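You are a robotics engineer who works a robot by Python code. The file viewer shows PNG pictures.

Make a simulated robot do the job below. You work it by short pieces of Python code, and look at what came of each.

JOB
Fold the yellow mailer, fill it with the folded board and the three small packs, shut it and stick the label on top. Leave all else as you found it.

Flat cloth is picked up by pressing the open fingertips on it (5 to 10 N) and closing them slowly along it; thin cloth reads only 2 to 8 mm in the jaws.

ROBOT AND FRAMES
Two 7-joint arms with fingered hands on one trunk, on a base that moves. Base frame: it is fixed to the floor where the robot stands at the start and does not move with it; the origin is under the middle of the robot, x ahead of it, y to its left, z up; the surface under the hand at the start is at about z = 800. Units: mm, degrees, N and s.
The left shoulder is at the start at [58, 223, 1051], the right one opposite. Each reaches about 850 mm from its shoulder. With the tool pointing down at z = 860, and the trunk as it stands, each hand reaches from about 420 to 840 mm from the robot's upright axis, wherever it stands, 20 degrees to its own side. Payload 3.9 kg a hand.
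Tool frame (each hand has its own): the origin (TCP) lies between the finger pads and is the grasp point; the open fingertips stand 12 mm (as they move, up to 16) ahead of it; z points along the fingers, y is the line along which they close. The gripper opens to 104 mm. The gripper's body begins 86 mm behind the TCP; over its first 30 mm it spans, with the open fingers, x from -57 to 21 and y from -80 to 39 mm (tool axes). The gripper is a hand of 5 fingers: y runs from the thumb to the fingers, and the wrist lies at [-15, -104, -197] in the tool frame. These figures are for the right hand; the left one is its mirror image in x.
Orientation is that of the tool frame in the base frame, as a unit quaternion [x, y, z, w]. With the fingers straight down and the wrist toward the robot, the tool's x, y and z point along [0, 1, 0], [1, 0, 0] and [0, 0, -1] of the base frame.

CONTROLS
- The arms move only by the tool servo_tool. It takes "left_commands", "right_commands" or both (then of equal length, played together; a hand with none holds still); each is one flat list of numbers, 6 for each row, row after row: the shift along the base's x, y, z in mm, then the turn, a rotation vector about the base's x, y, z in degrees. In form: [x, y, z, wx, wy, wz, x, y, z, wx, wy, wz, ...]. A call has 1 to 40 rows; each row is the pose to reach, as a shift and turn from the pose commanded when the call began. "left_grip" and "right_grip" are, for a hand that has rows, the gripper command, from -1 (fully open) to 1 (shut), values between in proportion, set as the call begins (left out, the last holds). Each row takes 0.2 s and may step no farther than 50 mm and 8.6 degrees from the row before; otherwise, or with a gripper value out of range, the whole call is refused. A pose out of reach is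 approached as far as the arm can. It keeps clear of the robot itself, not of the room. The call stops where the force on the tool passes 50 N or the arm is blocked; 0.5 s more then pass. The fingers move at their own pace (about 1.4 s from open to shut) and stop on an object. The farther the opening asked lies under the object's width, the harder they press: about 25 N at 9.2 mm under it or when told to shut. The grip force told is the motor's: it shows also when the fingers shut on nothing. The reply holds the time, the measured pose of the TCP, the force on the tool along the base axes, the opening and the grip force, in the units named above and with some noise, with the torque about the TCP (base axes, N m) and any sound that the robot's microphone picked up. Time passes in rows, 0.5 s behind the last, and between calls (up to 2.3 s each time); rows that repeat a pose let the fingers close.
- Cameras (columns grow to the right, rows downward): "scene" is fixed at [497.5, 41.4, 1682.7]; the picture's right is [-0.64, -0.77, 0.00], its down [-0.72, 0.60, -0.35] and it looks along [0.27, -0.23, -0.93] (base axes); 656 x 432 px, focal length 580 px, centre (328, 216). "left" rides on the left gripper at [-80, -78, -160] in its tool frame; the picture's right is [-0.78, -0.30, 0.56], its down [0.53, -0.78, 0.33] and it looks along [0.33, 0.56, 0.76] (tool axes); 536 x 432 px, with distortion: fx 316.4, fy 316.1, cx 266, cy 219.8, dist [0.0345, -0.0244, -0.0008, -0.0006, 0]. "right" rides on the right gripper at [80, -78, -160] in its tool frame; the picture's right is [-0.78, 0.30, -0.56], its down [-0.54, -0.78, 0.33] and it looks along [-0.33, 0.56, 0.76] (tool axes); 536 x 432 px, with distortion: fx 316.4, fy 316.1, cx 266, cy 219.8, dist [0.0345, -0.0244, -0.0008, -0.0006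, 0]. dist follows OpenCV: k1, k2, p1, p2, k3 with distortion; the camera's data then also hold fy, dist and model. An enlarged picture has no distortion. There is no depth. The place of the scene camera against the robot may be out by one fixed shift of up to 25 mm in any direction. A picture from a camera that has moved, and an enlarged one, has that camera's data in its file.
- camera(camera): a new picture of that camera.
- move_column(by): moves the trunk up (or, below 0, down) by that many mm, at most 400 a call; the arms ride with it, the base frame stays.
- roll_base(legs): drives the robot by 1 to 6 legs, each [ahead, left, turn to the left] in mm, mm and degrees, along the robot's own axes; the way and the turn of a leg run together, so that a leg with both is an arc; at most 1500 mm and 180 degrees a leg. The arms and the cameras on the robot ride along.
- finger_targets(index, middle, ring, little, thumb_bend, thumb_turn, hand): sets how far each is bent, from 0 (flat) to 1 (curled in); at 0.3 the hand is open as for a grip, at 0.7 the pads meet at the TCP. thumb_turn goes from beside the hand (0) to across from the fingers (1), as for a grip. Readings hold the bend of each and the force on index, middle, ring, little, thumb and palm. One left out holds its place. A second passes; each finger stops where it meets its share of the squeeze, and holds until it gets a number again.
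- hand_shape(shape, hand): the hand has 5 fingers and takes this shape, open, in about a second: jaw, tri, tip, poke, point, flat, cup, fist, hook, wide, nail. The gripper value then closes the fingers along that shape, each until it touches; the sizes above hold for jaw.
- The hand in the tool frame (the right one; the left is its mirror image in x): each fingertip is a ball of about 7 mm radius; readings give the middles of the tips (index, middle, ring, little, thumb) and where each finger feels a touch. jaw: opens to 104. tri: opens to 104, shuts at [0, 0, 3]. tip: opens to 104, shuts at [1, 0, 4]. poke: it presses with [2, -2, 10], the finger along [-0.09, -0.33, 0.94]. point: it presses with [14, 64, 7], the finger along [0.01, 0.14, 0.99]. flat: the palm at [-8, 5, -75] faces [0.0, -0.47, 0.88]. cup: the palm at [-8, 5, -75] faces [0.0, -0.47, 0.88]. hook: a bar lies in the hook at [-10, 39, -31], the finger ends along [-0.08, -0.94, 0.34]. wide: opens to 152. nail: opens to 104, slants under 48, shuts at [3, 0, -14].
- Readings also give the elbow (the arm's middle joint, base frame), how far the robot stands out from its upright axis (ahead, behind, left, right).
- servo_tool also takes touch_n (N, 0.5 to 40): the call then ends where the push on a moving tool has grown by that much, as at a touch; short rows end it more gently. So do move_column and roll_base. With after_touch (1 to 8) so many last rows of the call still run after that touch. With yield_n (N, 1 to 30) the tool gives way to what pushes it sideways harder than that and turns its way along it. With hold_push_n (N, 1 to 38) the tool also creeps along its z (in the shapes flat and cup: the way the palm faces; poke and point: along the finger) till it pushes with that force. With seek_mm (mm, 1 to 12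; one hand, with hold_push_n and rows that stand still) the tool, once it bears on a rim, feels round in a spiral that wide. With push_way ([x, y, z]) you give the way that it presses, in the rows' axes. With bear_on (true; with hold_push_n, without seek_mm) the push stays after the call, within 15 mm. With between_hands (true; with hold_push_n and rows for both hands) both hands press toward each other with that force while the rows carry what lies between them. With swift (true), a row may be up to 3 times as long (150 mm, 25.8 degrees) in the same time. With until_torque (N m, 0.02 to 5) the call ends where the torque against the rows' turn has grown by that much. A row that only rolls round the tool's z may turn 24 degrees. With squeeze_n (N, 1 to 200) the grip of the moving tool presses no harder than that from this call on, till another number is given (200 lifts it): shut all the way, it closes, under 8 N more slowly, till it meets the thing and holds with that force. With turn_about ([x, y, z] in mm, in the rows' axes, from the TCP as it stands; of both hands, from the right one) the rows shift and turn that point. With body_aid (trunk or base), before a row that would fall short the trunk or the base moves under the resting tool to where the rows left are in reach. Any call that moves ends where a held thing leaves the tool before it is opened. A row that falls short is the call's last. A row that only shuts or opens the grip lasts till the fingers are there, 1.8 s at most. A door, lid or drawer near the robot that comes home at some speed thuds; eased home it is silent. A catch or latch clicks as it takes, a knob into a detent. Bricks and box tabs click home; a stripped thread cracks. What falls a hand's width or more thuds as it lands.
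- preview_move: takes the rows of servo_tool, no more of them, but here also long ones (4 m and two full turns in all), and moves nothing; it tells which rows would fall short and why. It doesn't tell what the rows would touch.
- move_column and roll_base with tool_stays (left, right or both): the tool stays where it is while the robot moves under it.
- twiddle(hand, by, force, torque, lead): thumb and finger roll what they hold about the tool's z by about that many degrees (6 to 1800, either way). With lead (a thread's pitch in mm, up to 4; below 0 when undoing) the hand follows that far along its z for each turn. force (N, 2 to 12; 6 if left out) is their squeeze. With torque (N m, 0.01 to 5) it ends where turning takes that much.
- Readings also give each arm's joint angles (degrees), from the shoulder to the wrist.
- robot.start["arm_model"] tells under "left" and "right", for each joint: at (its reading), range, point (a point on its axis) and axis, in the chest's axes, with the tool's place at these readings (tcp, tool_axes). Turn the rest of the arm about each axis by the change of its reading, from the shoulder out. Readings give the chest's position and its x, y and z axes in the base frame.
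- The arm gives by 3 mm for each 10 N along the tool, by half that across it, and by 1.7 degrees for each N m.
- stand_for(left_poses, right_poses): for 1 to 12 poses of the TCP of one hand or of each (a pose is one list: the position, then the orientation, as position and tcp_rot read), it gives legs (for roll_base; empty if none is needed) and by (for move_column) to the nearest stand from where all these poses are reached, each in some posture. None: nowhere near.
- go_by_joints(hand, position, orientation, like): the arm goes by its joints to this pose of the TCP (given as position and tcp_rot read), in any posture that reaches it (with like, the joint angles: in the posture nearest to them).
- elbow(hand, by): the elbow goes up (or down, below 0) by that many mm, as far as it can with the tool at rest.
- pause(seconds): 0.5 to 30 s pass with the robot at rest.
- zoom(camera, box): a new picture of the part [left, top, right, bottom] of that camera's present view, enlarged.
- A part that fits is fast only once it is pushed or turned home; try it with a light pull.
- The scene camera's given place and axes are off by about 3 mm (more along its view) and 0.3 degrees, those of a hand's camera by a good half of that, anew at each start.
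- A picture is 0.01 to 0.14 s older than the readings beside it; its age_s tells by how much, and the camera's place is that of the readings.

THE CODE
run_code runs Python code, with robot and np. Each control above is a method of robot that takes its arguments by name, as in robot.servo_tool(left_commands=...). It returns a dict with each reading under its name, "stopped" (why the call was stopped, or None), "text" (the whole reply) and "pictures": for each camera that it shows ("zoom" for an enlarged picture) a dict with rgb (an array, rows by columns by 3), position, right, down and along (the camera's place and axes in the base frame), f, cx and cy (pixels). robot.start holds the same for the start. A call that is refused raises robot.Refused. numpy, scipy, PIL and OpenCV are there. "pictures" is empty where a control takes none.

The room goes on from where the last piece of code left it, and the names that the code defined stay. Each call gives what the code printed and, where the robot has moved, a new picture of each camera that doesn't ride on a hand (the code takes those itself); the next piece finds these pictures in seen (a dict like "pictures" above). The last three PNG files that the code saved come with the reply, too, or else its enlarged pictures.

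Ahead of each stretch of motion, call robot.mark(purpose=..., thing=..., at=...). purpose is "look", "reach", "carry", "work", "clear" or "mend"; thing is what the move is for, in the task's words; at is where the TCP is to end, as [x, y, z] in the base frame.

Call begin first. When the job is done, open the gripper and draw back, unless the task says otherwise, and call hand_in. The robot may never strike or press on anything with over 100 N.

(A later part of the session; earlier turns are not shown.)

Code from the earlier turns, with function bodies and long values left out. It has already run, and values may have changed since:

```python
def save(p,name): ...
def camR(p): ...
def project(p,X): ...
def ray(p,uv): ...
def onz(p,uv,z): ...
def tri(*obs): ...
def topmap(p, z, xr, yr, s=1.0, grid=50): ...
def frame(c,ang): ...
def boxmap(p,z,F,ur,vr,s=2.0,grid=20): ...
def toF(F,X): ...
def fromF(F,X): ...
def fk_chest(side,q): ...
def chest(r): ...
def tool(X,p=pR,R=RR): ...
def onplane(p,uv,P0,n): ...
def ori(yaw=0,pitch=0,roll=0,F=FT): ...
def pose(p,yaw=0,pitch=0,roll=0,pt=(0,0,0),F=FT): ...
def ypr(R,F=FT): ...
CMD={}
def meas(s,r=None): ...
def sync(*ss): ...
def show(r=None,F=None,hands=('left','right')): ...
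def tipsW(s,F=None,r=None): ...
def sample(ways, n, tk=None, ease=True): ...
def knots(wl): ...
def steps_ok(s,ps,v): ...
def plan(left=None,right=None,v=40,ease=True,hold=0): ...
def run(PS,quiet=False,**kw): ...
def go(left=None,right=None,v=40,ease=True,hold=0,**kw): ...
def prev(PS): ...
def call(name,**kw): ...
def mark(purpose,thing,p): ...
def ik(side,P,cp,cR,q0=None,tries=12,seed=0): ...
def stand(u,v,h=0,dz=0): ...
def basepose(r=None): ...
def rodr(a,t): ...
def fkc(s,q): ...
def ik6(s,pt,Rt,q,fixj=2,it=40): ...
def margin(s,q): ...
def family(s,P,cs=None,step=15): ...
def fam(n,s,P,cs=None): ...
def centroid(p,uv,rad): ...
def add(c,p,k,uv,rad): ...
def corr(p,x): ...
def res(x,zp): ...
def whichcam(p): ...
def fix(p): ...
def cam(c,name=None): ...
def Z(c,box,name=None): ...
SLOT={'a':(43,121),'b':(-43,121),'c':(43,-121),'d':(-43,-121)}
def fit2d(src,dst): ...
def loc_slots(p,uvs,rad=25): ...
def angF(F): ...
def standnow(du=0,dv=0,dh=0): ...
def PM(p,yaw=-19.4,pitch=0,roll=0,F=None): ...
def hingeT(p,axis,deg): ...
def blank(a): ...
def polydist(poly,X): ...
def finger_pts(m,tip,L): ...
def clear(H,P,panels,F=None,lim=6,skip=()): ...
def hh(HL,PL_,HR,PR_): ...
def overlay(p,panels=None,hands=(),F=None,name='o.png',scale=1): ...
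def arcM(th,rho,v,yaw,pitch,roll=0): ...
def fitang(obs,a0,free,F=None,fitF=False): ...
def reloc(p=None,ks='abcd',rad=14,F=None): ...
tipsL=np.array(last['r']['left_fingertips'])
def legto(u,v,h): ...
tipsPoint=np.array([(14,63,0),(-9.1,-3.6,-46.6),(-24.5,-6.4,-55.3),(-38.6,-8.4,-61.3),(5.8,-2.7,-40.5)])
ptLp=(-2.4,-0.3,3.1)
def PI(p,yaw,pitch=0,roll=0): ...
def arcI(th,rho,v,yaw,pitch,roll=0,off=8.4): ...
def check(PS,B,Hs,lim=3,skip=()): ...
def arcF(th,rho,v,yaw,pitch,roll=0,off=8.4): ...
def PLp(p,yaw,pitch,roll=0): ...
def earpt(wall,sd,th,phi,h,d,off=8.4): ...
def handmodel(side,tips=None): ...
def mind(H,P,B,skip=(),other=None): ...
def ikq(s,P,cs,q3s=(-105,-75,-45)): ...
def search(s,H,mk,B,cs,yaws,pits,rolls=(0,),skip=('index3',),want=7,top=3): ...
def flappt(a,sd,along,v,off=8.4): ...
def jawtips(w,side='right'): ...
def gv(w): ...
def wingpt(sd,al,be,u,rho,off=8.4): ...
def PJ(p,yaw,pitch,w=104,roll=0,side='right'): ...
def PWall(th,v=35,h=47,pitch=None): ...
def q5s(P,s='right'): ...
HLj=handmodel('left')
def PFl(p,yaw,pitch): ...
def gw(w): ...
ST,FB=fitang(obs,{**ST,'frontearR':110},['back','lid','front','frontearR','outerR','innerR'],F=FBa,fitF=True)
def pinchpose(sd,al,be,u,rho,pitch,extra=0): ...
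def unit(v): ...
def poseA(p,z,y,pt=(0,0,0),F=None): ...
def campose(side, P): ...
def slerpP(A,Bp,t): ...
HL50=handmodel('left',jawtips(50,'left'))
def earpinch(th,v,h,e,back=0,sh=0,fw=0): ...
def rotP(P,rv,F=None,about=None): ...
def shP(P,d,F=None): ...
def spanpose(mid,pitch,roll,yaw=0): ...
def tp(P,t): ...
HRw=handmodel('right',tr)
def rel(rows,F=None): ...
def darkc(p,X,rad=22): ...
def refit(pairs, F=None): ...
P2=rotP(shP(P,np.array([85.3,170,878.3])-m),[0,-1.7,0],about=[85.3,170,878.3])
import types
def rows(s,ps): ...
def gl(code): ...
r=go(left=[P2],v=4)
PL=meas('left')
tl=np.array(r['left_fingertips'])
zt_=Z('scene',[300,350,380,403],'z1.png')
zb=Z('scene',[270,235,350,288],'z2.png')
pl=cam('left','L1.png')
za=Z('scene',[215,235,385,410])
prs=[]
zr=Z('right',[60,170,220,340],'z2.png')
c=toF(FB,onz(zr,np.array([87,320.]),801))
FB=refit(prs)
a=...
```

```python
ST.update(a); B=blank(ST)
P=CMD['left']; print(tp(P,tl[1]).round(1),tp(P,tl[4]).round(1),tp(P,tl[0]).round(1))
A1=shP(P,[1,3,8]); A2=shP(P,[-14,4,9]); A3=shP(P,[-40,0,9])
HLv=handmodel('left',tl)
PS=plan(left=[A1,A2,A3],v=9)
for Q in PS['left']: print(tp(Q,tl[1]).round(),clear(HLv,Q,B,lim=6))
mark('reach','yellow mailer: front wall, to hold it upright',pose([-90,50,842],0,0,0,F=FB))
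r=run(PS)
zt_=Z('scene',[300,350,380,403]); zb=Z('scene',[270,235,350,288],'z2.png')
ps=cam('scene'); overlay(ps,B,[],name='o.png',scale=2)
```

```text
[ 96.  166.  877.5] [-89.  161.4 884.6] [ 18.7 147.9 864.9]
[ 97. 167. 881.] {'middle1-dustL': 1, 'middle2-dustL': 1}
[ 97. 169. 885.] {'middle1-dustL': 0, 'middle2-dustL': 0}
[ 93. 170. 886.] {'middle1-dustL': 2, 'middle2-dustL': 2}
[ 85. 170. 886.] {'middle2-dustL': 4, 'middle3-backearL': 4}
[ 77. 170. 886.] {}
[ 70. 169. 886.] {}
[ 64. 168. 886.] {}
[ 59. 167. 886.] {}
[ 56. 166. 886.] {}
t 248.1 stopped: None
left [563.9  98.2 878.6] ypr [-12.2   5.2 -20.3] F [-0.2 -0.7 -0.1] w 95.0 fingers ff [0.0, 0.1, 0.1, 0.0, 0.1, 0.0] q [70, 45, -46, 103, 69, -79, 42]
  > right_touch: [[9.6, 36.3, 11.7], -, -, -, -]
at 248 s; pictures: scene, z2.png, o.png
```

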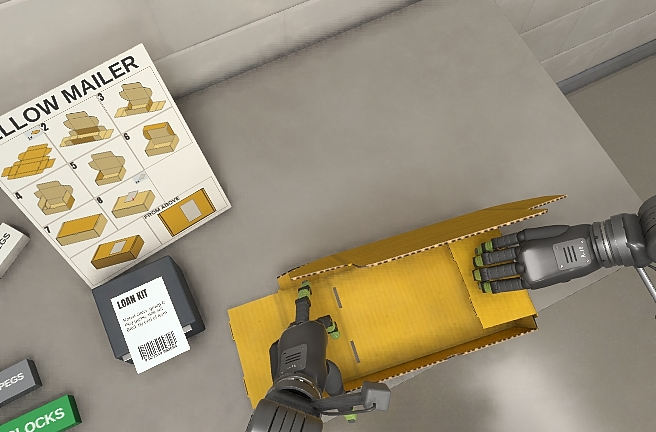

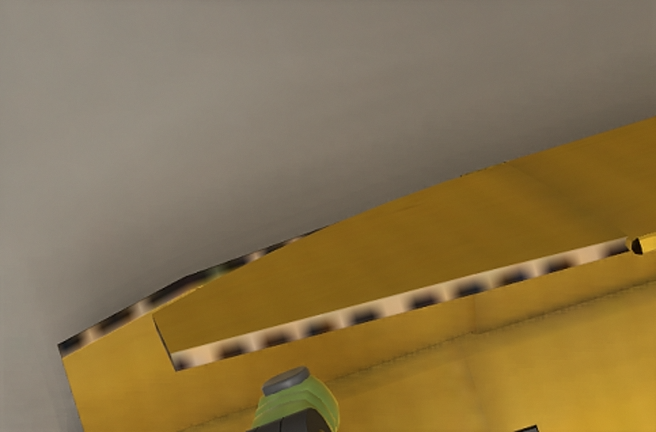

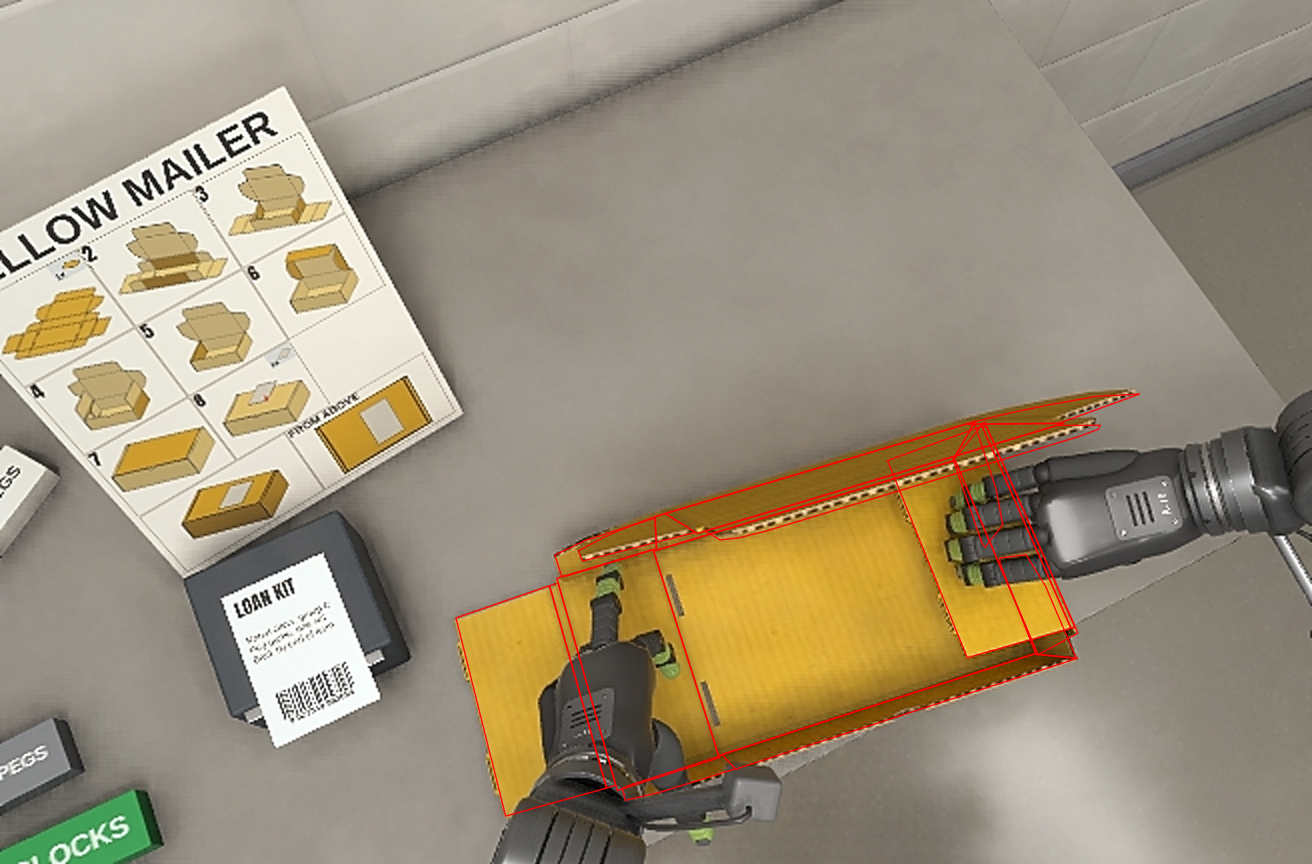

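```python
Pp=pose([-89.2,48,841],0,-5,0,F=FB)
Pi=slerpP(CMD['left'],Pp,0.5); Pi=shP(Pi,[-8,0,4])
PS=plan(left=[Pi,Pp],v=28)
print(check(PS,B,{'left':HL50,'right':HRw},lim=3,skip=('thumb2','index3','middle3','ring3')))
r=run(PS,left_grip=gv(44))
r=go(left=[Pp],hold=2,left_grip=1,squeeze_n=18)
```

```text
0
t 249.8 stopped: None
left [511.5  -3.5 840.7] ypr [-8.8 -5.1 -0.1] F [-0.5 -0.4 -0.6] w 43.3 jaw ff [0.0, 0.1, 0.1, 0.0, 0.0, 0.1] q [73, 30, -65, 121, 35, -95, 65]
  > right_touch: [[8.2, 36.2, 12.4], -, -, -, -]
t 252.4 stopped: None
left [511.9  -3.3 841. ] ypr [-8.7 -5.2 -0.1] F [0.3 0.6 1.4] w 0.0 jaw ff [14.9, 2.3, 1.4, 0.0, 17.5, 0.1] q [73, 30, -65, 121, 35, -95, 65]
  > left_mean force: [0.52, 0.03, 0.4]
  > left_touch: [[-11.8, -2.0, 3.5], [11.3, -3.1, 4.1], [26.7, -3.4, 0.7], -, [-2.0, -5.4, 3.4]]
  > right_mean force: [-0.16, 0.15, 1.32]
  > right_touch: [[8.8, 34.3, 12.4], -, -, -, [-0.2, -28.0, 5.1]]
at 252 s; pictures: scene
```

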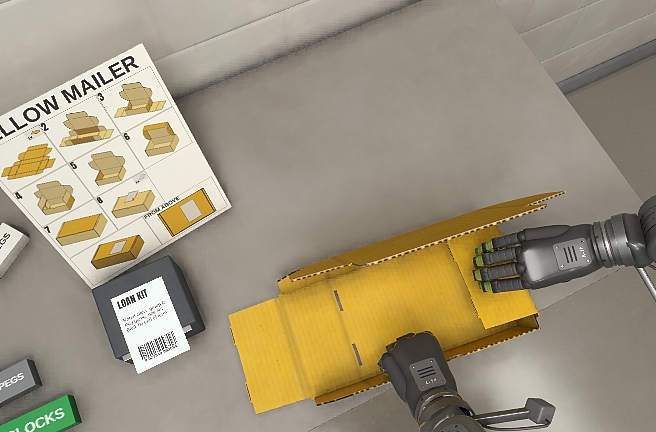

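```python
def slotfit(pics,ks='ab',extra=(),rad=None,du=0):
    prs=[]
    for p in pics:
        for k in ks:
            uv=darkc(p,fromF(FB,np.array([SLOT[k][0]+du,SLOT[k][1],802.])),rad or 60)
            if uv is None: continue
            q=toF(FB,onz(p,uv,802)); print(k,q.round(1)); prs.append((SLOT[k],q[:2]))
    return prs+list(extra)
za=Z('scene',[215,255,445,420],'z1.png'); zr=Z('right',[60,170,220,340],'z2.png'); zb=Z('scene',[260,235,380,315],'z3.png')
prs=slotfit([za],rad=45)
```

```text
a [ 36.7 121.4 802. ]
b [-49.3 119.2 802. ]
at 252 s; pictures: z1.png, z2.png, z3.png
```

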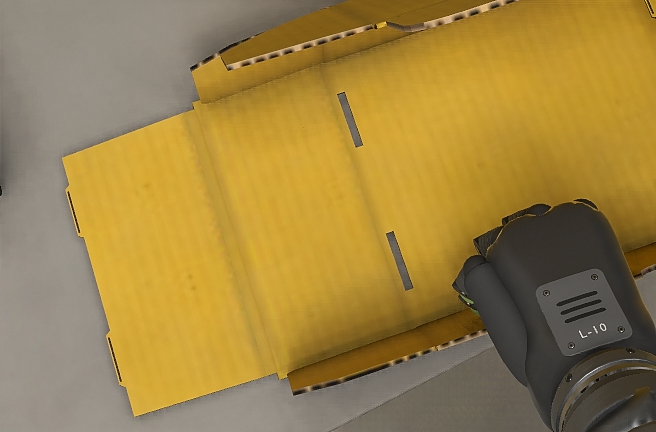

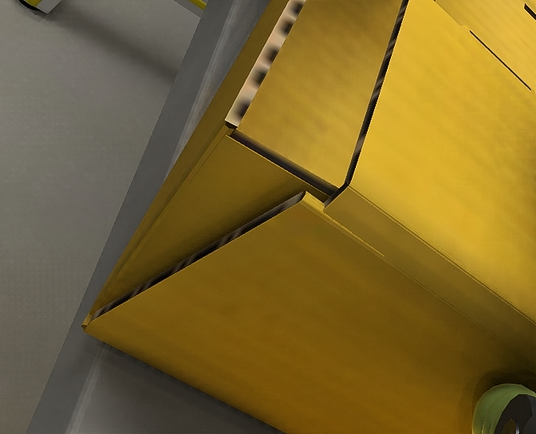

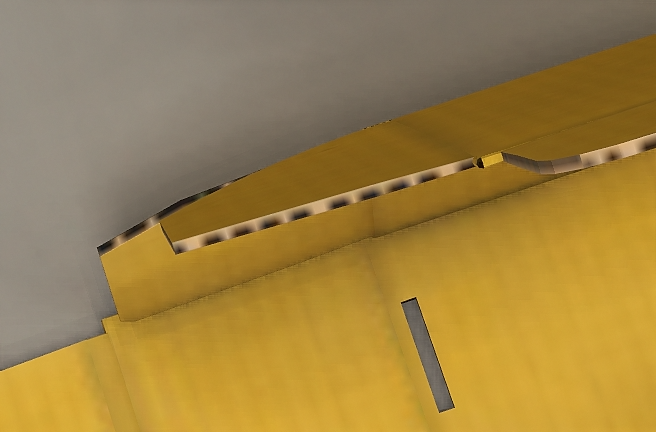

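```python
ex=[((76,287),toF(FB,onz(za,np.array([62.5,157.]),802.5))[:2]),((-76,287),toF(FB,onz(za,np.array([133.5,416.]),802.5))[:2]),((-82,-128),toF(FB,onz(zr,np.array([83,327.]),801))[:2])]
FB=refit(prs+ex)
a=fitang([(zb,('backearL',3),(100,250)),(zb,('dustL',2),(175,247)),(za,('frontearL',3),(294,392))],ST,['back','lid','front'],FB)
ST.update(a); print(tp(meas('left'),[0,-2,3]).round(1))
```

```text
refit d [-3.1 -0.4] 1.42 res 1.3 T [589.3 -63.9   0. ] -7.2
{'back': 85.7, 'lid': 24.5, 'front': 76.9} err [1.  1.4 1.5]
[-86.1  50.4 837.8]
at 252 s; pictures: none, as the robot has not moved
```

```python
mark('work','yellow mailer: front wall upright, box held down',shP(CMD['left'],[7.5,0,0]))
rw=[[0,0,0],[0,0,0],[0,0,0],[1,0,0,0,0.7,0],[3.5,0,0,0,2.3,0],[6.3,0,0,0,4.2,0],[7.5,0,0,0,5,0]]
r=call('servo_tool',left_commands=rel(rw),hold_push_n=10,push_way=[0,0,-1],bear_on=True); sync('left'); show()
PR=meas('right'); tr=np.array(r['right_fingertips']); print([tp(PR,t).round(1) for t in tr])
za=Z('scene',[215,255,445,420],'z1.png'); zr=Z('right',[60,170,220,340],'z2.png'); zb=Z('scene',[260,235,380,315],'z3.png')
prs=slotfit([za],rad=45)
```

```text
t 254.1 stopped: None
left [518.2  -8.  843.2] ypr [-8.9 -0.3 -0.3] F [-4.5 -1.2 10.6] w 0.0 jaw ff [10.9, 2.6, 2.3, 1.2, 20.4, 0.0] q [74, 28, -64, 116, 40, -96, 62]
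right [ 562.6 -167.9  882.7] ypr [ 82.5 -18.4 -14.5] F [-0.4  0.   0.5] w 53.9 wide ff [0.9, 0.1, 0.0, 0.0, 0.1, 0.0] q [81, 51, -68, 100, 106, -48, -47]
  > left_touch: [[-7.7, -1.5, 4.3], [9.2, -2.0, 2.7], [27.3, -3.0, -0.1], [42.5, -3.6, -11.1], [-0.9, -4.7, 2.6]]
  > right_touch: [[10.0, 36.4, 11.9], -, -, -, -]
[array([-17.9, -72.1, 888.1]), array([ -2. , -73.4, 892.5]), array([ 13.5, -75. , 898.5]), array([ 25.2, -79.3, 915.7]), array([ -12.9, -138.4,  868.7])]
a [ 42.8 120.8 802. ]
b [-43.2 120.7 802. ]
at 254 s; pictures: scene, z1.png, z2.png, z3.png
```

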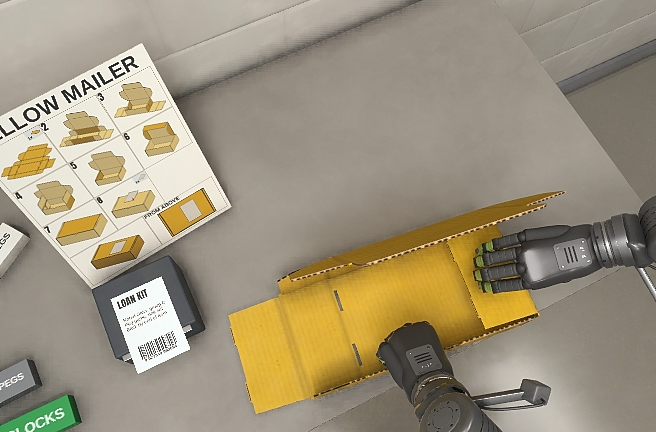

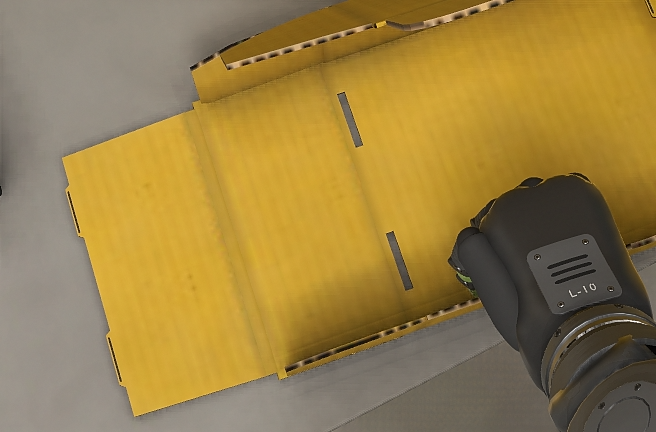

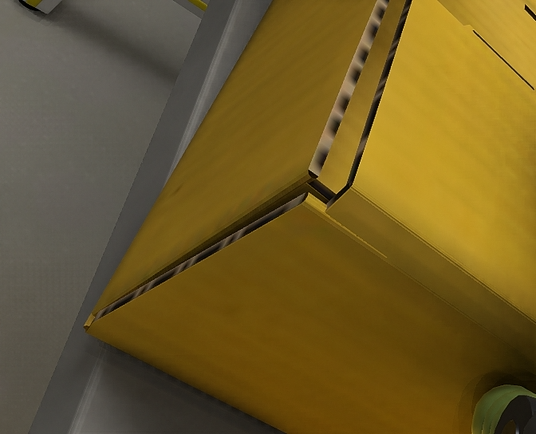

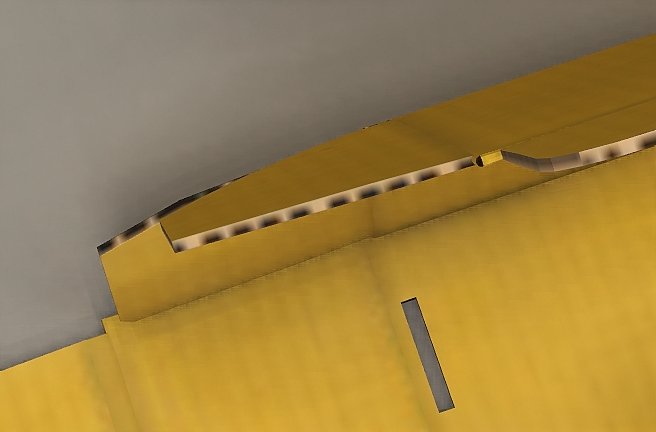

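```python
r=call('servo_tool',left_commands=rel([[-1.2,0,0],[-2.2,0,0]]),hold_push_n=10,push_way=[0,0,-1],bear_on=True); sync('left')
P=CMD['right']; Q=shP(P,[0,2.0,-30])
mark('work','yellow mailer: roll the right inner wall over',Q)
r=go(right=[Q],v=6,touch_n=9); show(hands=('left',))
PR=meas('right'); tr=np.array(r['right_fingertips']); print([tp(PR,t).round(1) for t in tr])
zr=Z('right',[60,120,260,340],'z2.png'); zl=Z('left',[300,0,536,200],'z3.png')
```

```text
t 257.1 stopped: None
right [ 563.9 -165.8  852.6] ypr [ 82.5 -18.5 -14.6] F [-0.1  0.6  2.3] w 54.7 wide ff [1.7, 0.0, 0.1, 0.0, 0.2, 0.0] q [78, 50, -68, 100, 104, -45, -50]
  > left_touch: [[-8.3, -0.9, 3.8], [11.0, -1.3, 4.2], [27.3, -2.5, -0.3], [41.6, -3.8, -12.2], [-0.8, -4.6, 1.1]]
  > right_touch: [[7.0, 29.7, 8.5], -, -, -, -]
t 257.1 stopped: None
left [516.4  -6.4 841.1] ypr [-8.9 -0.4 -0.4] F [-0.9 -0.8  9.3] w 0.0 jaw ff [12.5, 2.2, 2.6, 1.1, 19.2, 0.0] q [74, 28, -64, 116, 40, -96, 62]
  > left_touch: [[-8.3, -0.9, 3.8], [11.0, -1.3, 4.2], [27.3, -2.5, -0.3], [41.6, -3.8, -12.2], [-0.8, -4.6, 1.1]]
  > right_touch: [[7.0, 29.7, 8.5], -, -, -, -]
[array([-17.6, -69.5, 858.6]), array([ -1. , -71.1, 862.4]), array([ 14.5, -72.8, 868.4]), array([ 26.2, -77. , 885.7]), array([ -11.8, -137.1,  838. ])]
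at 257 s; pictures: scene, z2.png, z3.png
```

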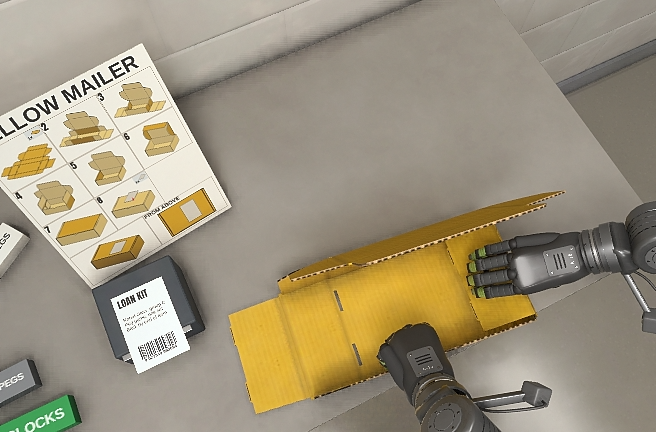

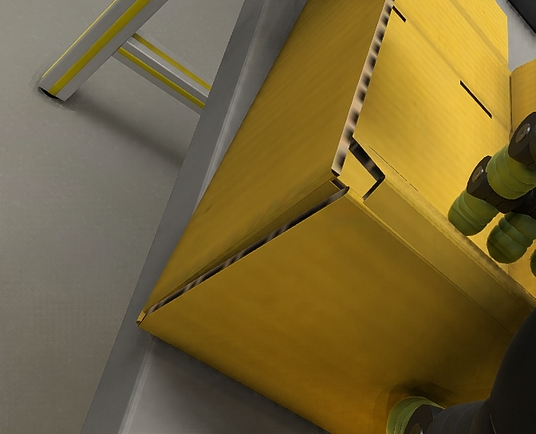

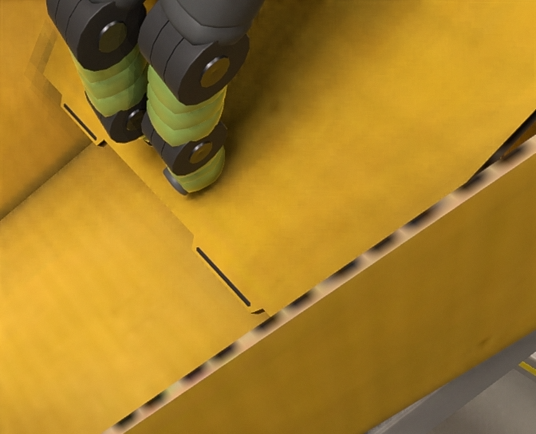

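```python
P=CMD['right']; print('TCP',toF(FB,P[0]).round(1))
def rollpose(P,vth,zf,w,dp):
    # turn about box u by dp, thumb centre to v=vth, index centre to z=zf
    Q=rotP(P,[dp,0,0]); t=jawtips(w,'right'); th=tp(Q,t[4]); ix=tp(Q,t[0])
    Q=shP(Q,[0,vth-th[1],zf-ix[2]]); print('w',w,'index',tp(Q,t[0]).round(1),'thumb',tp(Q,t[4]).round(1)); return Q
QA=rollpose(P,-136,841,34,-9)
r=go(right=[QA],v=5,right_grip=gw(34),squeeze_n=6,touch_n=9)
PR=meas('right'); tr=np.array(r['right_fingertips']); print([tp(PR,t).round(1) for t in tr])
zr=Z('right',[40,60,280,340],'z2.png'); zl=Z('left',[300,0,536,200],'z3.png')
```

```text
TCP [ -14.5 -103.4  851.3]
w 34 index [-19.1 -87.7 841. ] thumb [ -14.  -136.   835.8]
t 258.5 stopped: None
right [ 561.3 -173.2  842.4] ypr [ 82.6  -9.5 -15. ] F [1.7 0.8 1.1] w 40.6 wide ff [1.2, 1.1, 0.0, 0.1, 1.5, 0.1] q [82, 49, -72, 100, 97, -51, -43]
  > left_touch: [[-7.6, -1.5, 4.1], [10.7, -1.9, 3.7], [27.5, -2.2, 0.1], [41.7, -3.8, -12.0], [-0.9, -5.1, 1.8]]
  > right_touch: [[7.2, 23.5, 7.3], [-10.7, 22.1, 7.2], -, -, [0.5, -18.3, 3.2]]
[array([-18.6, -82.7, 841.9]), array([ -2.2, -85.6, 846.1]), array([ 13.6, -89.4, 852.9]), array([ 23.3, -90.7, 868.8]), array([ -14. , -136.3,  836.5])]
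at 259 s; pictures: scene, z2.png, z3.png
```

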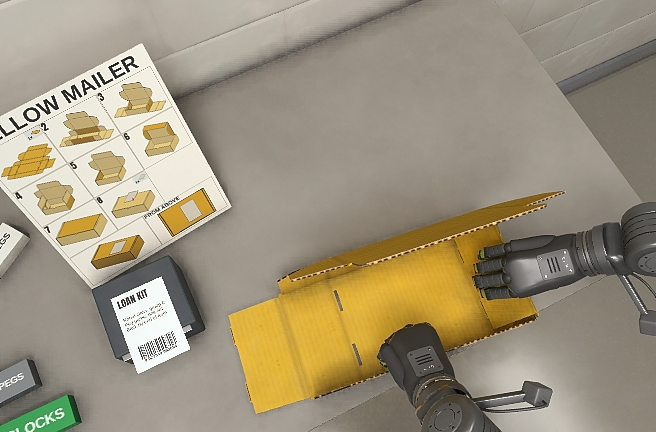

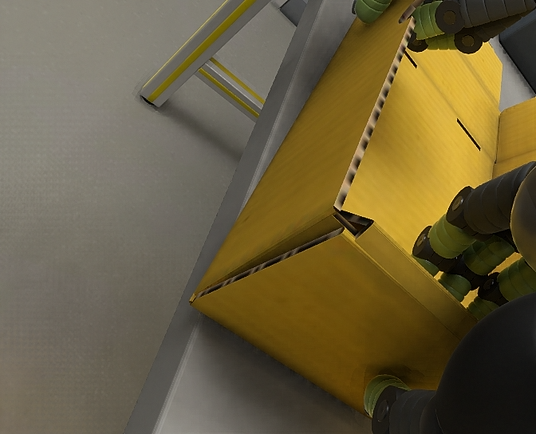

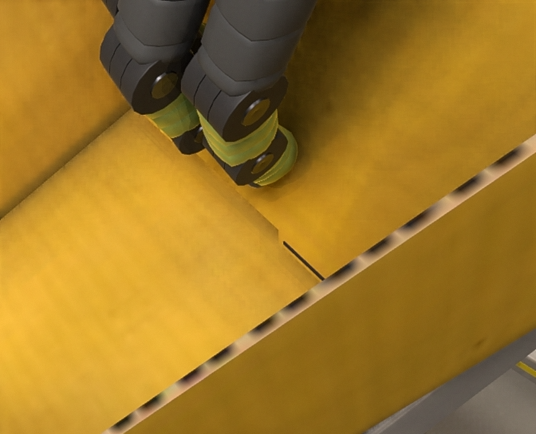

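```python
QB=rollpose(CMD['right'],-135.6,831,10,-9)
r=go(right=[QB],v=3.2,hold=3,right_grip=1,squeeze_n=7.5)
print([ (k,r[k]) for k in r if 'sound' in k or 'heard' in k or 'micro' in k])
PR=meas('right'); tr=np.array(r['right_fingertips']); print([tp(PR,t).round(1) for t in tr])
zr=Z('right',[40,60,280,340],'z2.png'); zl=Z('left',[300,0,536,200],'z3.png'); zs=Z('scene',[440,215,560,340],'z1.png')
```

```text
w 10 index [ -19.2 -111.1  831. ] thumb [ -13.9 -135.6  833.6]
t 261.3 stopped: None
right [ 560.5 -182.3  836.9] ypr [ 82.7  -0.7 -14.7] F [-1.9  1.1  3.6] w 20.5 wide ff [2.3, 2.1, 0.8, 0.1, 4.2, 0.1] q [88, 47, -77, 99, 92, -57, -39]
  > left_mean force: [-2.8, -0.12, 9.4]
  > left_touch: [[-10.6, -0.8, 4.4], [10.2, -2.3, 4.3], [27.2, -2.9, 0.1], [41.7, -4.2, -11.9], [-2.1, -4.4, 2.0]]
  > right_mean force: [-0.26, 2.09, 2.9]
  > right_touch: [[5.1, 12.4, 5.1], [-11.1, 11.4, 5.2], [-28.4, 8.9, 0.3], -, [0.5, -7.7, 1.7]]
[]
[array([ -18. , -103.9,  831.5]), array([  -1.8, -104.7,  835.7]), array([  12.6, -105.7,  844.9]), array([  25.1, -106.3,  858.8]), array([ -13.5, -135.4,  835.3])]
at 261 s; pictures: scene, z2.png, z3.png, z1.png
```

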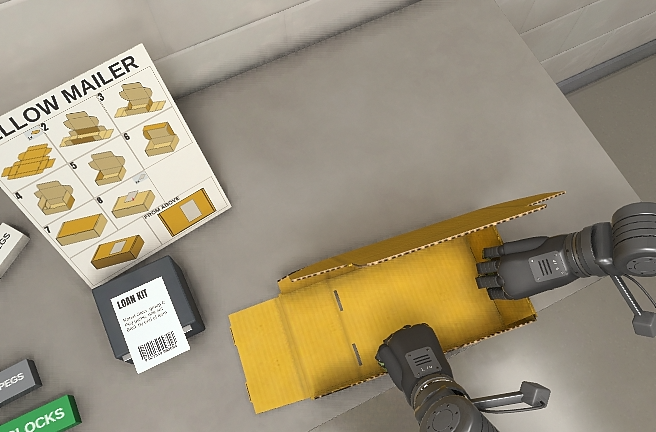

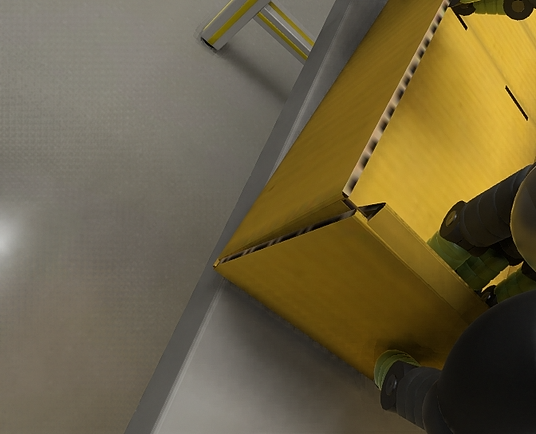

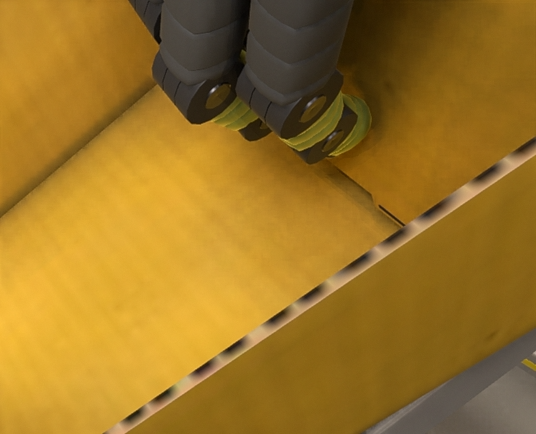

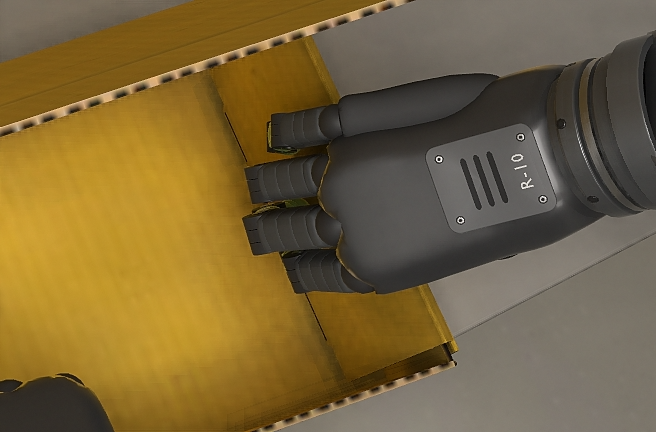

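```python
def snd(r): 
    o=[l for l in r['text'].split('\n') if any(k in l.lower() for k in ('sound','heard','click','micro','thud','crack'))]; print('SOUND:',o)
QC=shP(CMD['right'],[0,0,1.0])
r=go(right=[QC],v=3,hold=4,right_grip=1,squeeze_n=20); snd(r)
PR=meas('right'); tr=np.array(r['right_fingertips']); print([tp(PR,t).round(1) for t in tr])
zr=Z('right',[100,160,240,280],'z2.png'); zl=Z('left',[380,20,536,150],'z3.png'); zs=Z('scene',[440,215,560,340],'z1.png')
```

```text
t 262.9 stopped: None
right [ 561.5 -185.   836.2] ypr [ 82.6  -0.4 -14.9] F [ 1.7 -3.2 -0.1] w 17.1 wide ff [5.7, 4.4, 1.4, 0.3, 15.4, 0.0] q [88, 47, -77, 100, 92, -57, -39]
  > left_mean force: [-2.76, 2.02, 9.45]
  > left_touch: [[-9.2, -1.8, 3.8], [10.9, -1.9, 3.7], [28.2, -3.2, -0.6], [42.3, -3.8, -12.3], [-1.0, -4.9, 1.5]]
  > right_mean force: [0.63, -2.24, -0.13]
  > right_touch: [[5.9, 10.3, 3.2], [-10.9, 9.7, 4.1], [-27.7, 8.3, 0.2], -, [0.0, -4.6, 1.3]]
SOUND: []
[array([ -17.6, -110.2,  832. ]), array([  -1. , -110.2,  835.8]), array([  13.8, -110.5,  843. ]), array([  26.2, -111.5,  859.3]), array([ -12. , -133.1,  834.9])]
at 263 s; pictures: scene, z2.png, z3.png, z1.png
```

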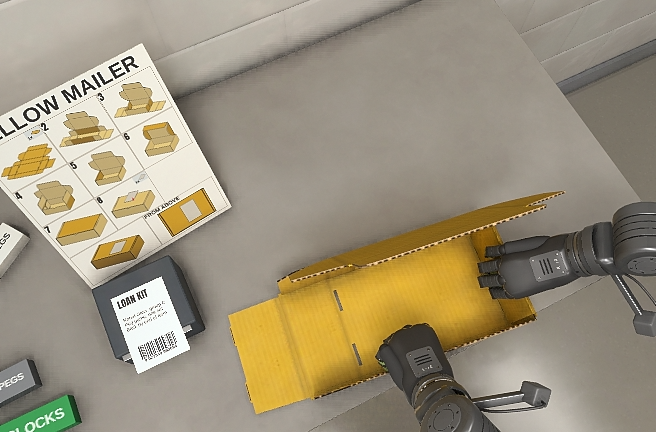

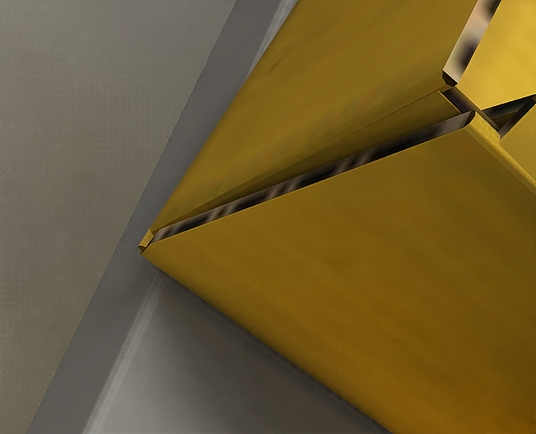

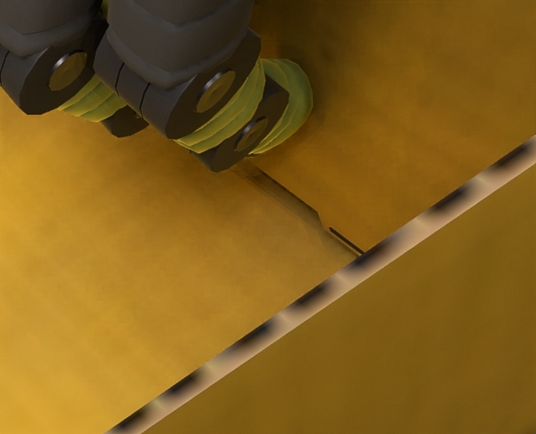

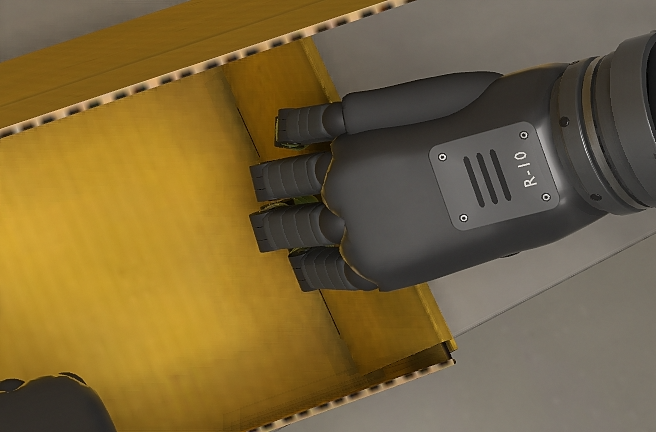

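```python
print(r['right_fingertips'],r['right_bend'],r['right_grip_force'])
for z in (803,806,809): print(z,toF(FB,onz(zl,np.array([327,237.]),z)).round(1),toF(FB,onz(zl,np.array([317,213.]),z+3)).round(1),toF(FB,onz(zl,np.array([255,166.]),z+3)).round(1))
zs2=Z('scene',[490,285,545,330],'z1.png'); zs3=Z('scene',[465,215,520,265],'z3.png')
zr=Z('right',[200,160,270,216],'z2.png')
```

```text
[[6.3, 13.4, 2.8], [-10.8, 13.5, 3.4], [-26.9, 13.3, 0.2], [-43.1, 12.5, -12.4], [0.0, -9.4, 1.3]] [0.66, 0.65, 0.66, 0.67, 0.64, 1.0] 19.9
803 [ -27.9 -111.2  803. ] [ -24.2 -112.1  806. ] [  -6.4 -112.1  806. ]
806 [ -29.9 -109.9  806. ] [ -26.3 -110.8  809. ] [  -8.8 -110.8  809. ]
809 [ -31.9 -108.7  809. ] [ -28.4 -109.5  812. ] [ -11.2 -109.5  812. ]
at 263 s; pictures: z1.png, z3.png, z2.png
```

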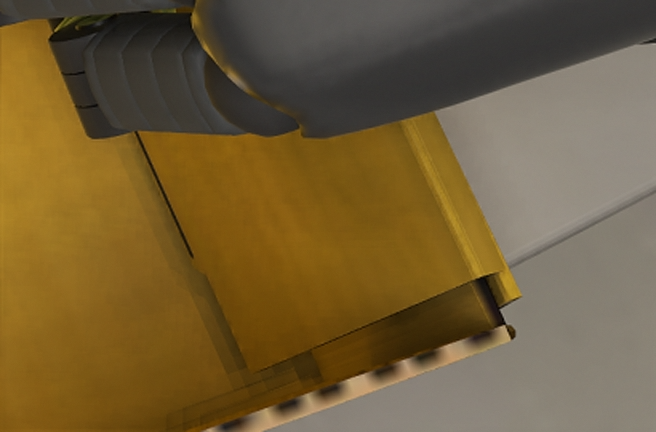

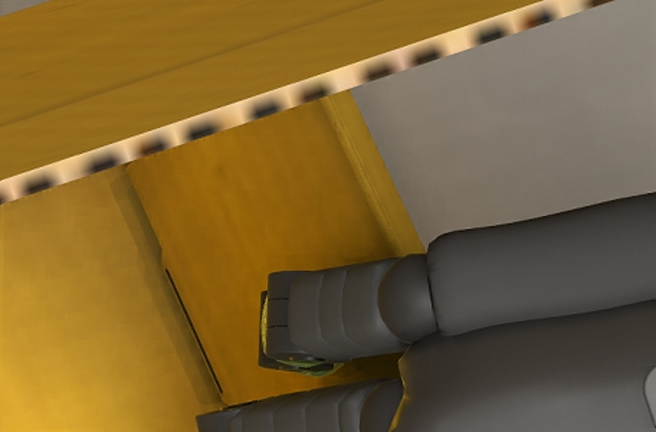

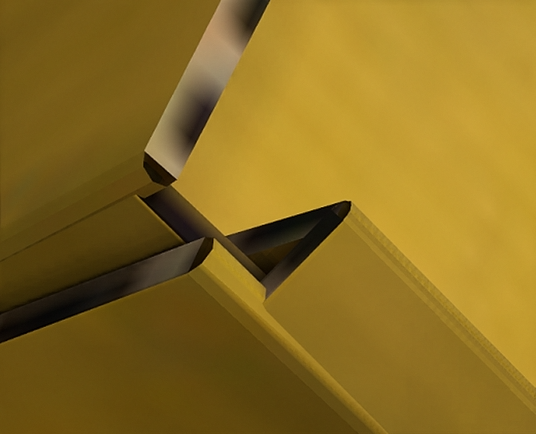

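```python
def onu(p,uv,u,F=None):
    F=FB if F is None else F
    o=toF(F,np.array(p['position'],float)); d=ray(p,np.array(uv,float)); d=d[1] if isinstance(d,tuple) else d
    d=F[1].T@np.asarray(d); return o+d*(u-o[0])/d[0]
print(toF(FB,np.array(zr['position'])).round(1))
for u in (-77,-78,-79):
    print(u,[onu(zr,uv,u)[1:].round(1).tolist() for uv in [(265,302),(265,275),(348,203),(333,205),(225,237),(250,255)]])
for u in (-82,-83): print(u,[onu(zr,uv,u)[1:].round(1).tolist() for uv in [(213,238),(187,273),(0,342),(0,313),(205,238)]])
X=tri((zr,(350,203)),(zs2,(499,274))); print(toF(FB,X[0]).round(1),X[1])
X=tri((zr,(187,273)),(zs2,(521,298))); print(toF(FB,X[0]).round(1),X[1])
print([toF(FB,onz(zs2,np.array(uv,float),z)).round(1) for uv,z in [((258,371),806),((258,371),809),((193,257),803),((193,257),806),((315,372),804)]])
print([toF(FB,onz(zs3,np.array(uv,float),z)).round(1) for uv,z in [((165,268),803),((165,268),806),((220,400),803)]])
```

```text
[-130.7 -201.7  970.4]
-77 [[-127.9, 880.5], [-125.5, 879.3], [-121.9, 883.9], [-121.5, 882.6], [-120.8, 873.6], [-123.3, 877.0]]
-78 [[-129.2, 882.2], [-127.0, 881.0], [-123.3, 885.5], [-123.0, 884.3], [-122.3, 875.4], [-124.8, 878.7]]
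-79 [[-130.6, 883.8], [-128.4, 882.7], [-124.8, 887.2], [-124.5, 885.9], [-123.8, 877.2], [-126.2, 880.5]]
-82 [[-128.0, 881.5], [-130.2, 880.7], [-130.3, 865.1], [-127.6, 863.3], [-127.8, 880.8]]
-83 [[-129.6, 883.4], [-131.7, 882.6], [-131.8, 867.3], [-129.1, 865.5], [-129.3, 882.6]]
[ -78.4 -123.6  886. ] [0.2, 0.2]
[ -81.6 -128.3  878.5] [0.7, 0.7]
[array([ -74.3, -113.2,  806. ]), array([ -74.6, -112.1,  809. ]), array([ -54.3, -112.2,  803. ]), array([ -54.6, -111.1,  806. ]), array([ -77.2, -122.3,  804. ])]
[array([  57. , -111.7,  803. ]), array([  56.3, -110.7,  806. ]), array([  30.6, -111. ,  803. ])]
at 263 s; pictures: none, as the robot has not moved
```

```python
print(sorted(set(HLj[0])))
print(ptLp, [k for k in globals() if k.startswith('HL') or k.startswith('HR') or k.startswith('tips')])
ST.update(front=88.5,back=85.6,frontearR=90,backearR=90,outerR=90,innerR=172); B=blank(ST)
tipsPokeL=np.array([[-2,0,3],[11,-8,-42],[27,-8,-45],[41,-2,-50],[5,-28,-30.]])
HLp=handmodel('left',tipsPokeL)
tr=np.array(r['right_fingertips']); HRw=handmodel('right',tr)
QR0=rotP(CMD['right'],[0,13,0],about=[-15,-122,833])
print('right unrolled',[tp(QR0,t).round() for t in tr],clear(HRw,QR0,B,lim=12,skip=('index3','middle3','ring3','little3','thumb2')))
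for nm,QR in (('now',CMD['right']),('unrolled',QR0)):
  for yaw in (0,-20,-40):
    for pit in (0,-15,-30):
      for rol in (-15,-30):
        P=pose([-62,-124,893],yaw,pit,rol,pt=tipsPokeL[0],F=FB)
        print(nm,yaw,pit,rol,hh(HLp,P,HRw,QR),{k:v for k,v in clear(HLp,P,B,lim=8).items() if not k.startswith('index3')})
```

```text
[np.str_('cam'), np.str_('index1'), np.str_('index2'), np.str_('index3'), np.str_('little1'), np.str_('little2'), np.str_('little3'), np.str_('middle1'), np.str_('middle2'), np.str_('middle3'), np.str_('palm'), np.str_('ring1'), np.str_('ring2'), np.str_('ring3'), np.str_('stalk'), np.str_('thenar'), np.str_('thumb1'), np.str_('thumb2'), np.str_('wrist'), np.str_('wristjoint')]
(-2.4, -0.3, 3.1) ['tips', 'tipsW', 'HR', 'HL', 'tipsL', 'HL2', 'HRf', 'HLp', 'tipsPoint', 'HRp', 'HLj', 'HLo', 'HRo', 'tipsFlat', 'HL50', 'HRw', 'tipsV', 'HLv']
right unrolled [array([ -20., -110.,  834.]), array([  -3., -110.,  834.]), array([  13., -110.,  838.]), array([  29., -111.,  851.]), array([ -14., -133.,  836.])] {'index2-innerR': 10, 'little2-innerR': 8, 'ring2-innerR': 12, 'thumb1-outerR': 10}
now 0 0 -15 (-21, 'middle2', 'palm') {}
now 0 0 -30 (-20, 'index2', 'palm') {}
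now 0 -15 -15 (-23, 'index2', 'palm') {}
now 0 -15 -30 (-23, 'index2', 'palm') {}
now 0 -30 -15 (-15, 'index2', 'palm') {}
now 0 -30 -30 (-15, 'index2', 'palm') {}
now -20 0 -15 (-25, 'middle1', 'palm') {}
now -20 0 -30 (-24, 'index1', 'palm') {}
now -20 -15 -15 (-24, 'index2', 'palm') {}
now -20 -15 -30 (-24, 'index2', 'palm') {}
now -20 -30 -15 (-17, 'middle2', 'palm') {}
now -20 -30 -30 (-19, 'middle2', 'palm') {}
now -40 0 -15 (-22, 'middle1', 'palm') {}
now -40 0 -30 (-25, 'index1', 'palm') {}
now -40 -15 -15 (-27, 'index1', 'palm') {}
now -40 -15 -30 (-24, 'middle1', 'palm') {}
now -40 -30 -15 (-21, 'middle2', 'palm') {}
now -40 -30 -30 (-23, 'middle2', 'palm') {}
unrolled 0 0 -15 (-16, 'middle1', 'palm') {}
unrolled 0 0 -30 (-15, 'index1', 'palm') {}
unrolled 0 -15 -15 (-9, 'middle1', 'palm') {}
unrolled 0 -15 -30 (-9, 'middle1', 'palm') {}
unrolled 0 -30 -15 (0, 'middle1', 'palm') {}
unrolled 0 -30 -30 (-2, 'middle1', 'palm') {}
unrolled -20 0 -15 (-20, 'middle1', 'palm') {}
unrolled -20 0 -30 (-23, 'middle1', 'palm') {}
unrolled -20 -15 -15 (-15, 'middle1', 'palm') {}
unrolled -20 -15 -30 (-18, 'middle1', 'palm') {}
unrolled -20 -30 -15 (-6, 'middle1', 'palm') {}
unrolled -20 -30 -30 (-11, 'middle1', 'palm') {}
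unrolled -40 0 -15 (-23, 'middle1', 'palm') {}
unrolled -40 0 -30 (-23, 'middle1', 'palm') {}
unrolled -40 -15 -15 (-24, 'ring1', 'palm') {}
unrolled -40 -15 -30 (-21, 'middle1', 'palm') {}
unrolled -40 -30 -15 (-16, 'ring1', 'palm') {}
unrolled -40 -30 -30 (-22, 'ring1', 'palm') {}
at 263 s; pictures: none, as the robot has not moved
```

```python
print(np.round(tipsL,1)); print(np.round(tipsPoint,1))
HLp=handmodel('left',np.array(tipsL))
tipsPointL=np.array(tipsPoint)*[-1,1,1]; HLi=handmodel('left',tipsPointL)
for nm,QR in (('now',CMD['right']),('unrolled',QR0)):
  for yaw in (15,0,-20):
    for pit in (10,0,-15):
      for rol in (0,-15,-30):
        P=pose([-64,-124,893],yaw,pit,rol,pt=tipsPointL[0],F=FB)
        print(nm,yaw,pit,rol,hh(HLi,P,HRw,QR),{k:v for k,v in clear(HLi,P,B,lim=9).items() if not k.startswith('index3')})
```

```text
[[  0.   52.8   3.7]
 [  8.5  -2.6 -46.6]
 [ 26.   -7.8 -55.6]
 [ 35.9  -8.5 -61.5]
 [ -0.4 -60.1   1.3]]
[[ 14.   63.    0. ]
 [ -9.1  -3.6 -46.6]
 [-24.5  -6.4 -55.3]
 [-38.6  -8.4 -61.3]
 [  5.8  -2.7 -40.5]]
now 15 10 0 (-6, 'index2', 'palm') {}
now 15 10 -15 (-3, 'index2', 'palm') {}
now 15 10 -30 (-1, 'index2', 'palm') {}
now 15 0 0 (-1, 'index2', 'palm') {}
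now 15 0 -15 (0, 'index2', 'palm') {}
now 15 0 -30 (1, 'index2', 'palm') {}
now 15 -15 0 (3, 'index2', 'palm') {}
now 15 -15 -15 (4, 'index2', 'palm') {}
now 15 -15 -30 (5, 'index2', 'palm') {}
now 0 10 0 (-6, 'index2', 'palm') {}
now 0 10 -15 (-5, 'index2', 'palm') {}
now 0 10 -30 (-4, 'index2', 'palm') {}
now 0 0 0 (-2, 'index2', 'palm') {}
now 0 0 -15 (-1, 'index2', 'palm') {}
now 0 0 -30 (-1, 'index2', 'palm') {}
now 0 -15 0 (3, 'index2', 'palm') {}
now 0 -15 -15 (2, 'index2', 'palm') {}
now 0 -15 -30 (2, 'index2', 'palm') {}
now -20 10 0 (-7, 'index2', 'palm') {}
now -20 10 -15 (-8, 'index2', 'palm') {}
now -20 10 -30 (-9, 'index2', 'palm') {}
now -20 0 0 (-2, 'index2', 'palm') {}
now -20 0 -15 (-4, 'index2', 'palm') {}
now -20 0 -30 (-5, 'index2', 'palm') {'ring1-front': 7, 'ring2-front': 7}
now -20 -15 0 (2, 'index2', 'palm') {}
now -20 -15 -15 (0, 'index2', 'palm') {'ring1-front': 9, 'ring2-front': 9}
now -20 -15 -30 (0, 'index2', 'palm') {'little1-front': -2, 'little2-front': -2, 'middle1-front': 4, 'middle2-front': 4, 'ring1-front': -4, 'ring2-front': -4}
unrolled 15 10 0 (15, 'index2', 'palm') {}
unrolled 15 10 -15 (16, 'index2', 'palm') {}
unrolled 15 10 -30 (18, 'index2', 'palm') {}
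unrolled 15 0 0 (19, 'index2', 'palm') {}
unrolled 15 0 -15 (19, 'index2', 'palm') {}
unrolled 15 0 -30 (20, 'index2', 'palm') {}
unrolled 15 -15 0 (24, 'index2', 'palm') {}
unrolled 15 -15 -15 (24, 'index2', 'palm') {}
unrolled 15 -15 -30 (25, 'index2', 'palm') {}
unrolled 0 10 0 (14, 'index2', 'palm') {}
unrolled 0 10 -15 (14, 'index2', 'palm') {}
unrolled 0 10 -30 (15, 'index2', 'palm') {}
unrolled 0 0 0 (19, 'index2', 'palm') {}
unrolled 0 0 -15 (18, 'index2', 'palm') {}
unrolled 0 0 -30 (18, 'index2', 'palm') {}
unrolled 0 -15 0 (23, 'index2', 'palm') {}
unrolled 0 -15 -15 (23, 'index2', 'palm') {}
unrolled 0 -15 -30 (22, 'index2', 'palm') {}
unrolled -20 10 0 (14, 'index2', 'palm') {}
unrolled -20 10 -15 (11, 'index2', 'palm') {}
unrolled -20 10 -30 (9, 'index2', 'palm') {}
unrolled -20 0 0 (18, 'index2', 'palm') {}
unrolled -20 0 -15 (16, 'index2', 'palm') {}
unrolled -20 0 -30 (13, 'index2', 'palm') {'ring1-front': 7, 'ring2-front': 7}
unrolled -20 -15 0 (23, 'index2', 'palm') {}
unrolled -20 -15 -15 (20, 'index2', 'palm') {'ring1-front': 9, 'ring2-front': 9}
unrolled -20 -15 -30 (18, 'index2', 'palm') {'little1-front': -2, 'little2-front': -2, 'middle1-front': 4, 'middle2-front': 4, 'ring1-front': -4, 'ring2-front': -4}
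at 263 s; pictures: none, as the robot has not moved
```

```python
QR1=shP(QR0,[-1,0.5,-9])
print([tp(QR1,t).round() for t in tr],clear(HRw,QR1,B,lim=12,skip=('index3','middle3','ring3','little3','thumb2')))
mark('work','yellow mailer: hold the right inner wall out against the ears',QR1)
r=go(right=[QR1],v=3.5,right_grip=1,squeeze_n=8); snd(r); show(hands=('left',))
PR=meas('right'); tr=np.array(r['right_fingertips']); print([tp(PR,t).round(1) for t in tr])
zs2=Z('scene',[490,285,545,330],'z1.png'); zr=Z('right',[60,120,260,280],'z2.png'); zl=Z('left',[380,20,536,150],'z3.png')
```

```text
[array([ -21., -109.,  825.]), array([  -4., -109.,  825.]), array([  12., -110.,  829.]), array([  28., -110.,  842.]), array([ -15., -132.,  827.])] {'index2-innerR': 9, 'little1-innerR': 10, 'little1-stripR': 10, 'little2-innerR': 7, 'ring2-innerR': 11, 'thumb1-frontearR': 12, 'thumb1-outerR': 9}
t 264.4 stopped: None
right [ 560.8 -183.8  832.4] ypr [82.6 -1.  -2.4] F [ 2.9 -0.7  7.3] w 17.2 wide ff [1.0, 3.7, 1.5, 0.0, 5.9, 0.0] q [87, 42, -75, 88, 104, -66, -43]
  > left_touch: [[-3.8, -0.9, 4.4], [10.3, -0.8, 3.4], [26.5, -1.4, 1.0], [42.3, -2.3, -12.3], [1.1, -4.1, 1.6]]
  > right_touch: [[5.6, 8.0, 3.7], [-10.9, 7.6, 3.0], [-27.9, 7.8, 0.2], -, [-1.0, -6.5, 1.4]]
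SOUND: []
t 264.4 stopped: None
left [515.4  -5.9 840.7] ypr [-9.2 -0.4 -0.4] F [-3.6 -1.2  9.8] w 0.0 jaw ff [10.1, 3.2, 2.1, 2.3, 19.8, 0.1] q [74, 28, -64, 116, 40, -96, 62]
  > left_touch: [[-3.8, -0.9, 4.4], [10.3, -0.8, 3.4], [26.5, -1.4, 1.0], [42.3, -2.3, -12.3], [1.1, -4.1, 1.6]]
  > right_touch: [[5.6, 8.0, 3.7], [-10.9, 7.6, 3.0], [-27.9, 7.8, 0.2], -, [-1.0, -6.5, 1.4]]
[array([ -19.3, -109. ,  829.6]), array([  -1.1, -109.7,  831.6]), array([  15.5, -109.8,  833.6]), array([  29.5, -110.5,  846.6]), array([ -12.7, -134.8,  829.6])]
at 264 s; pictures: scene, z1.png, z2.png, z3.png
```

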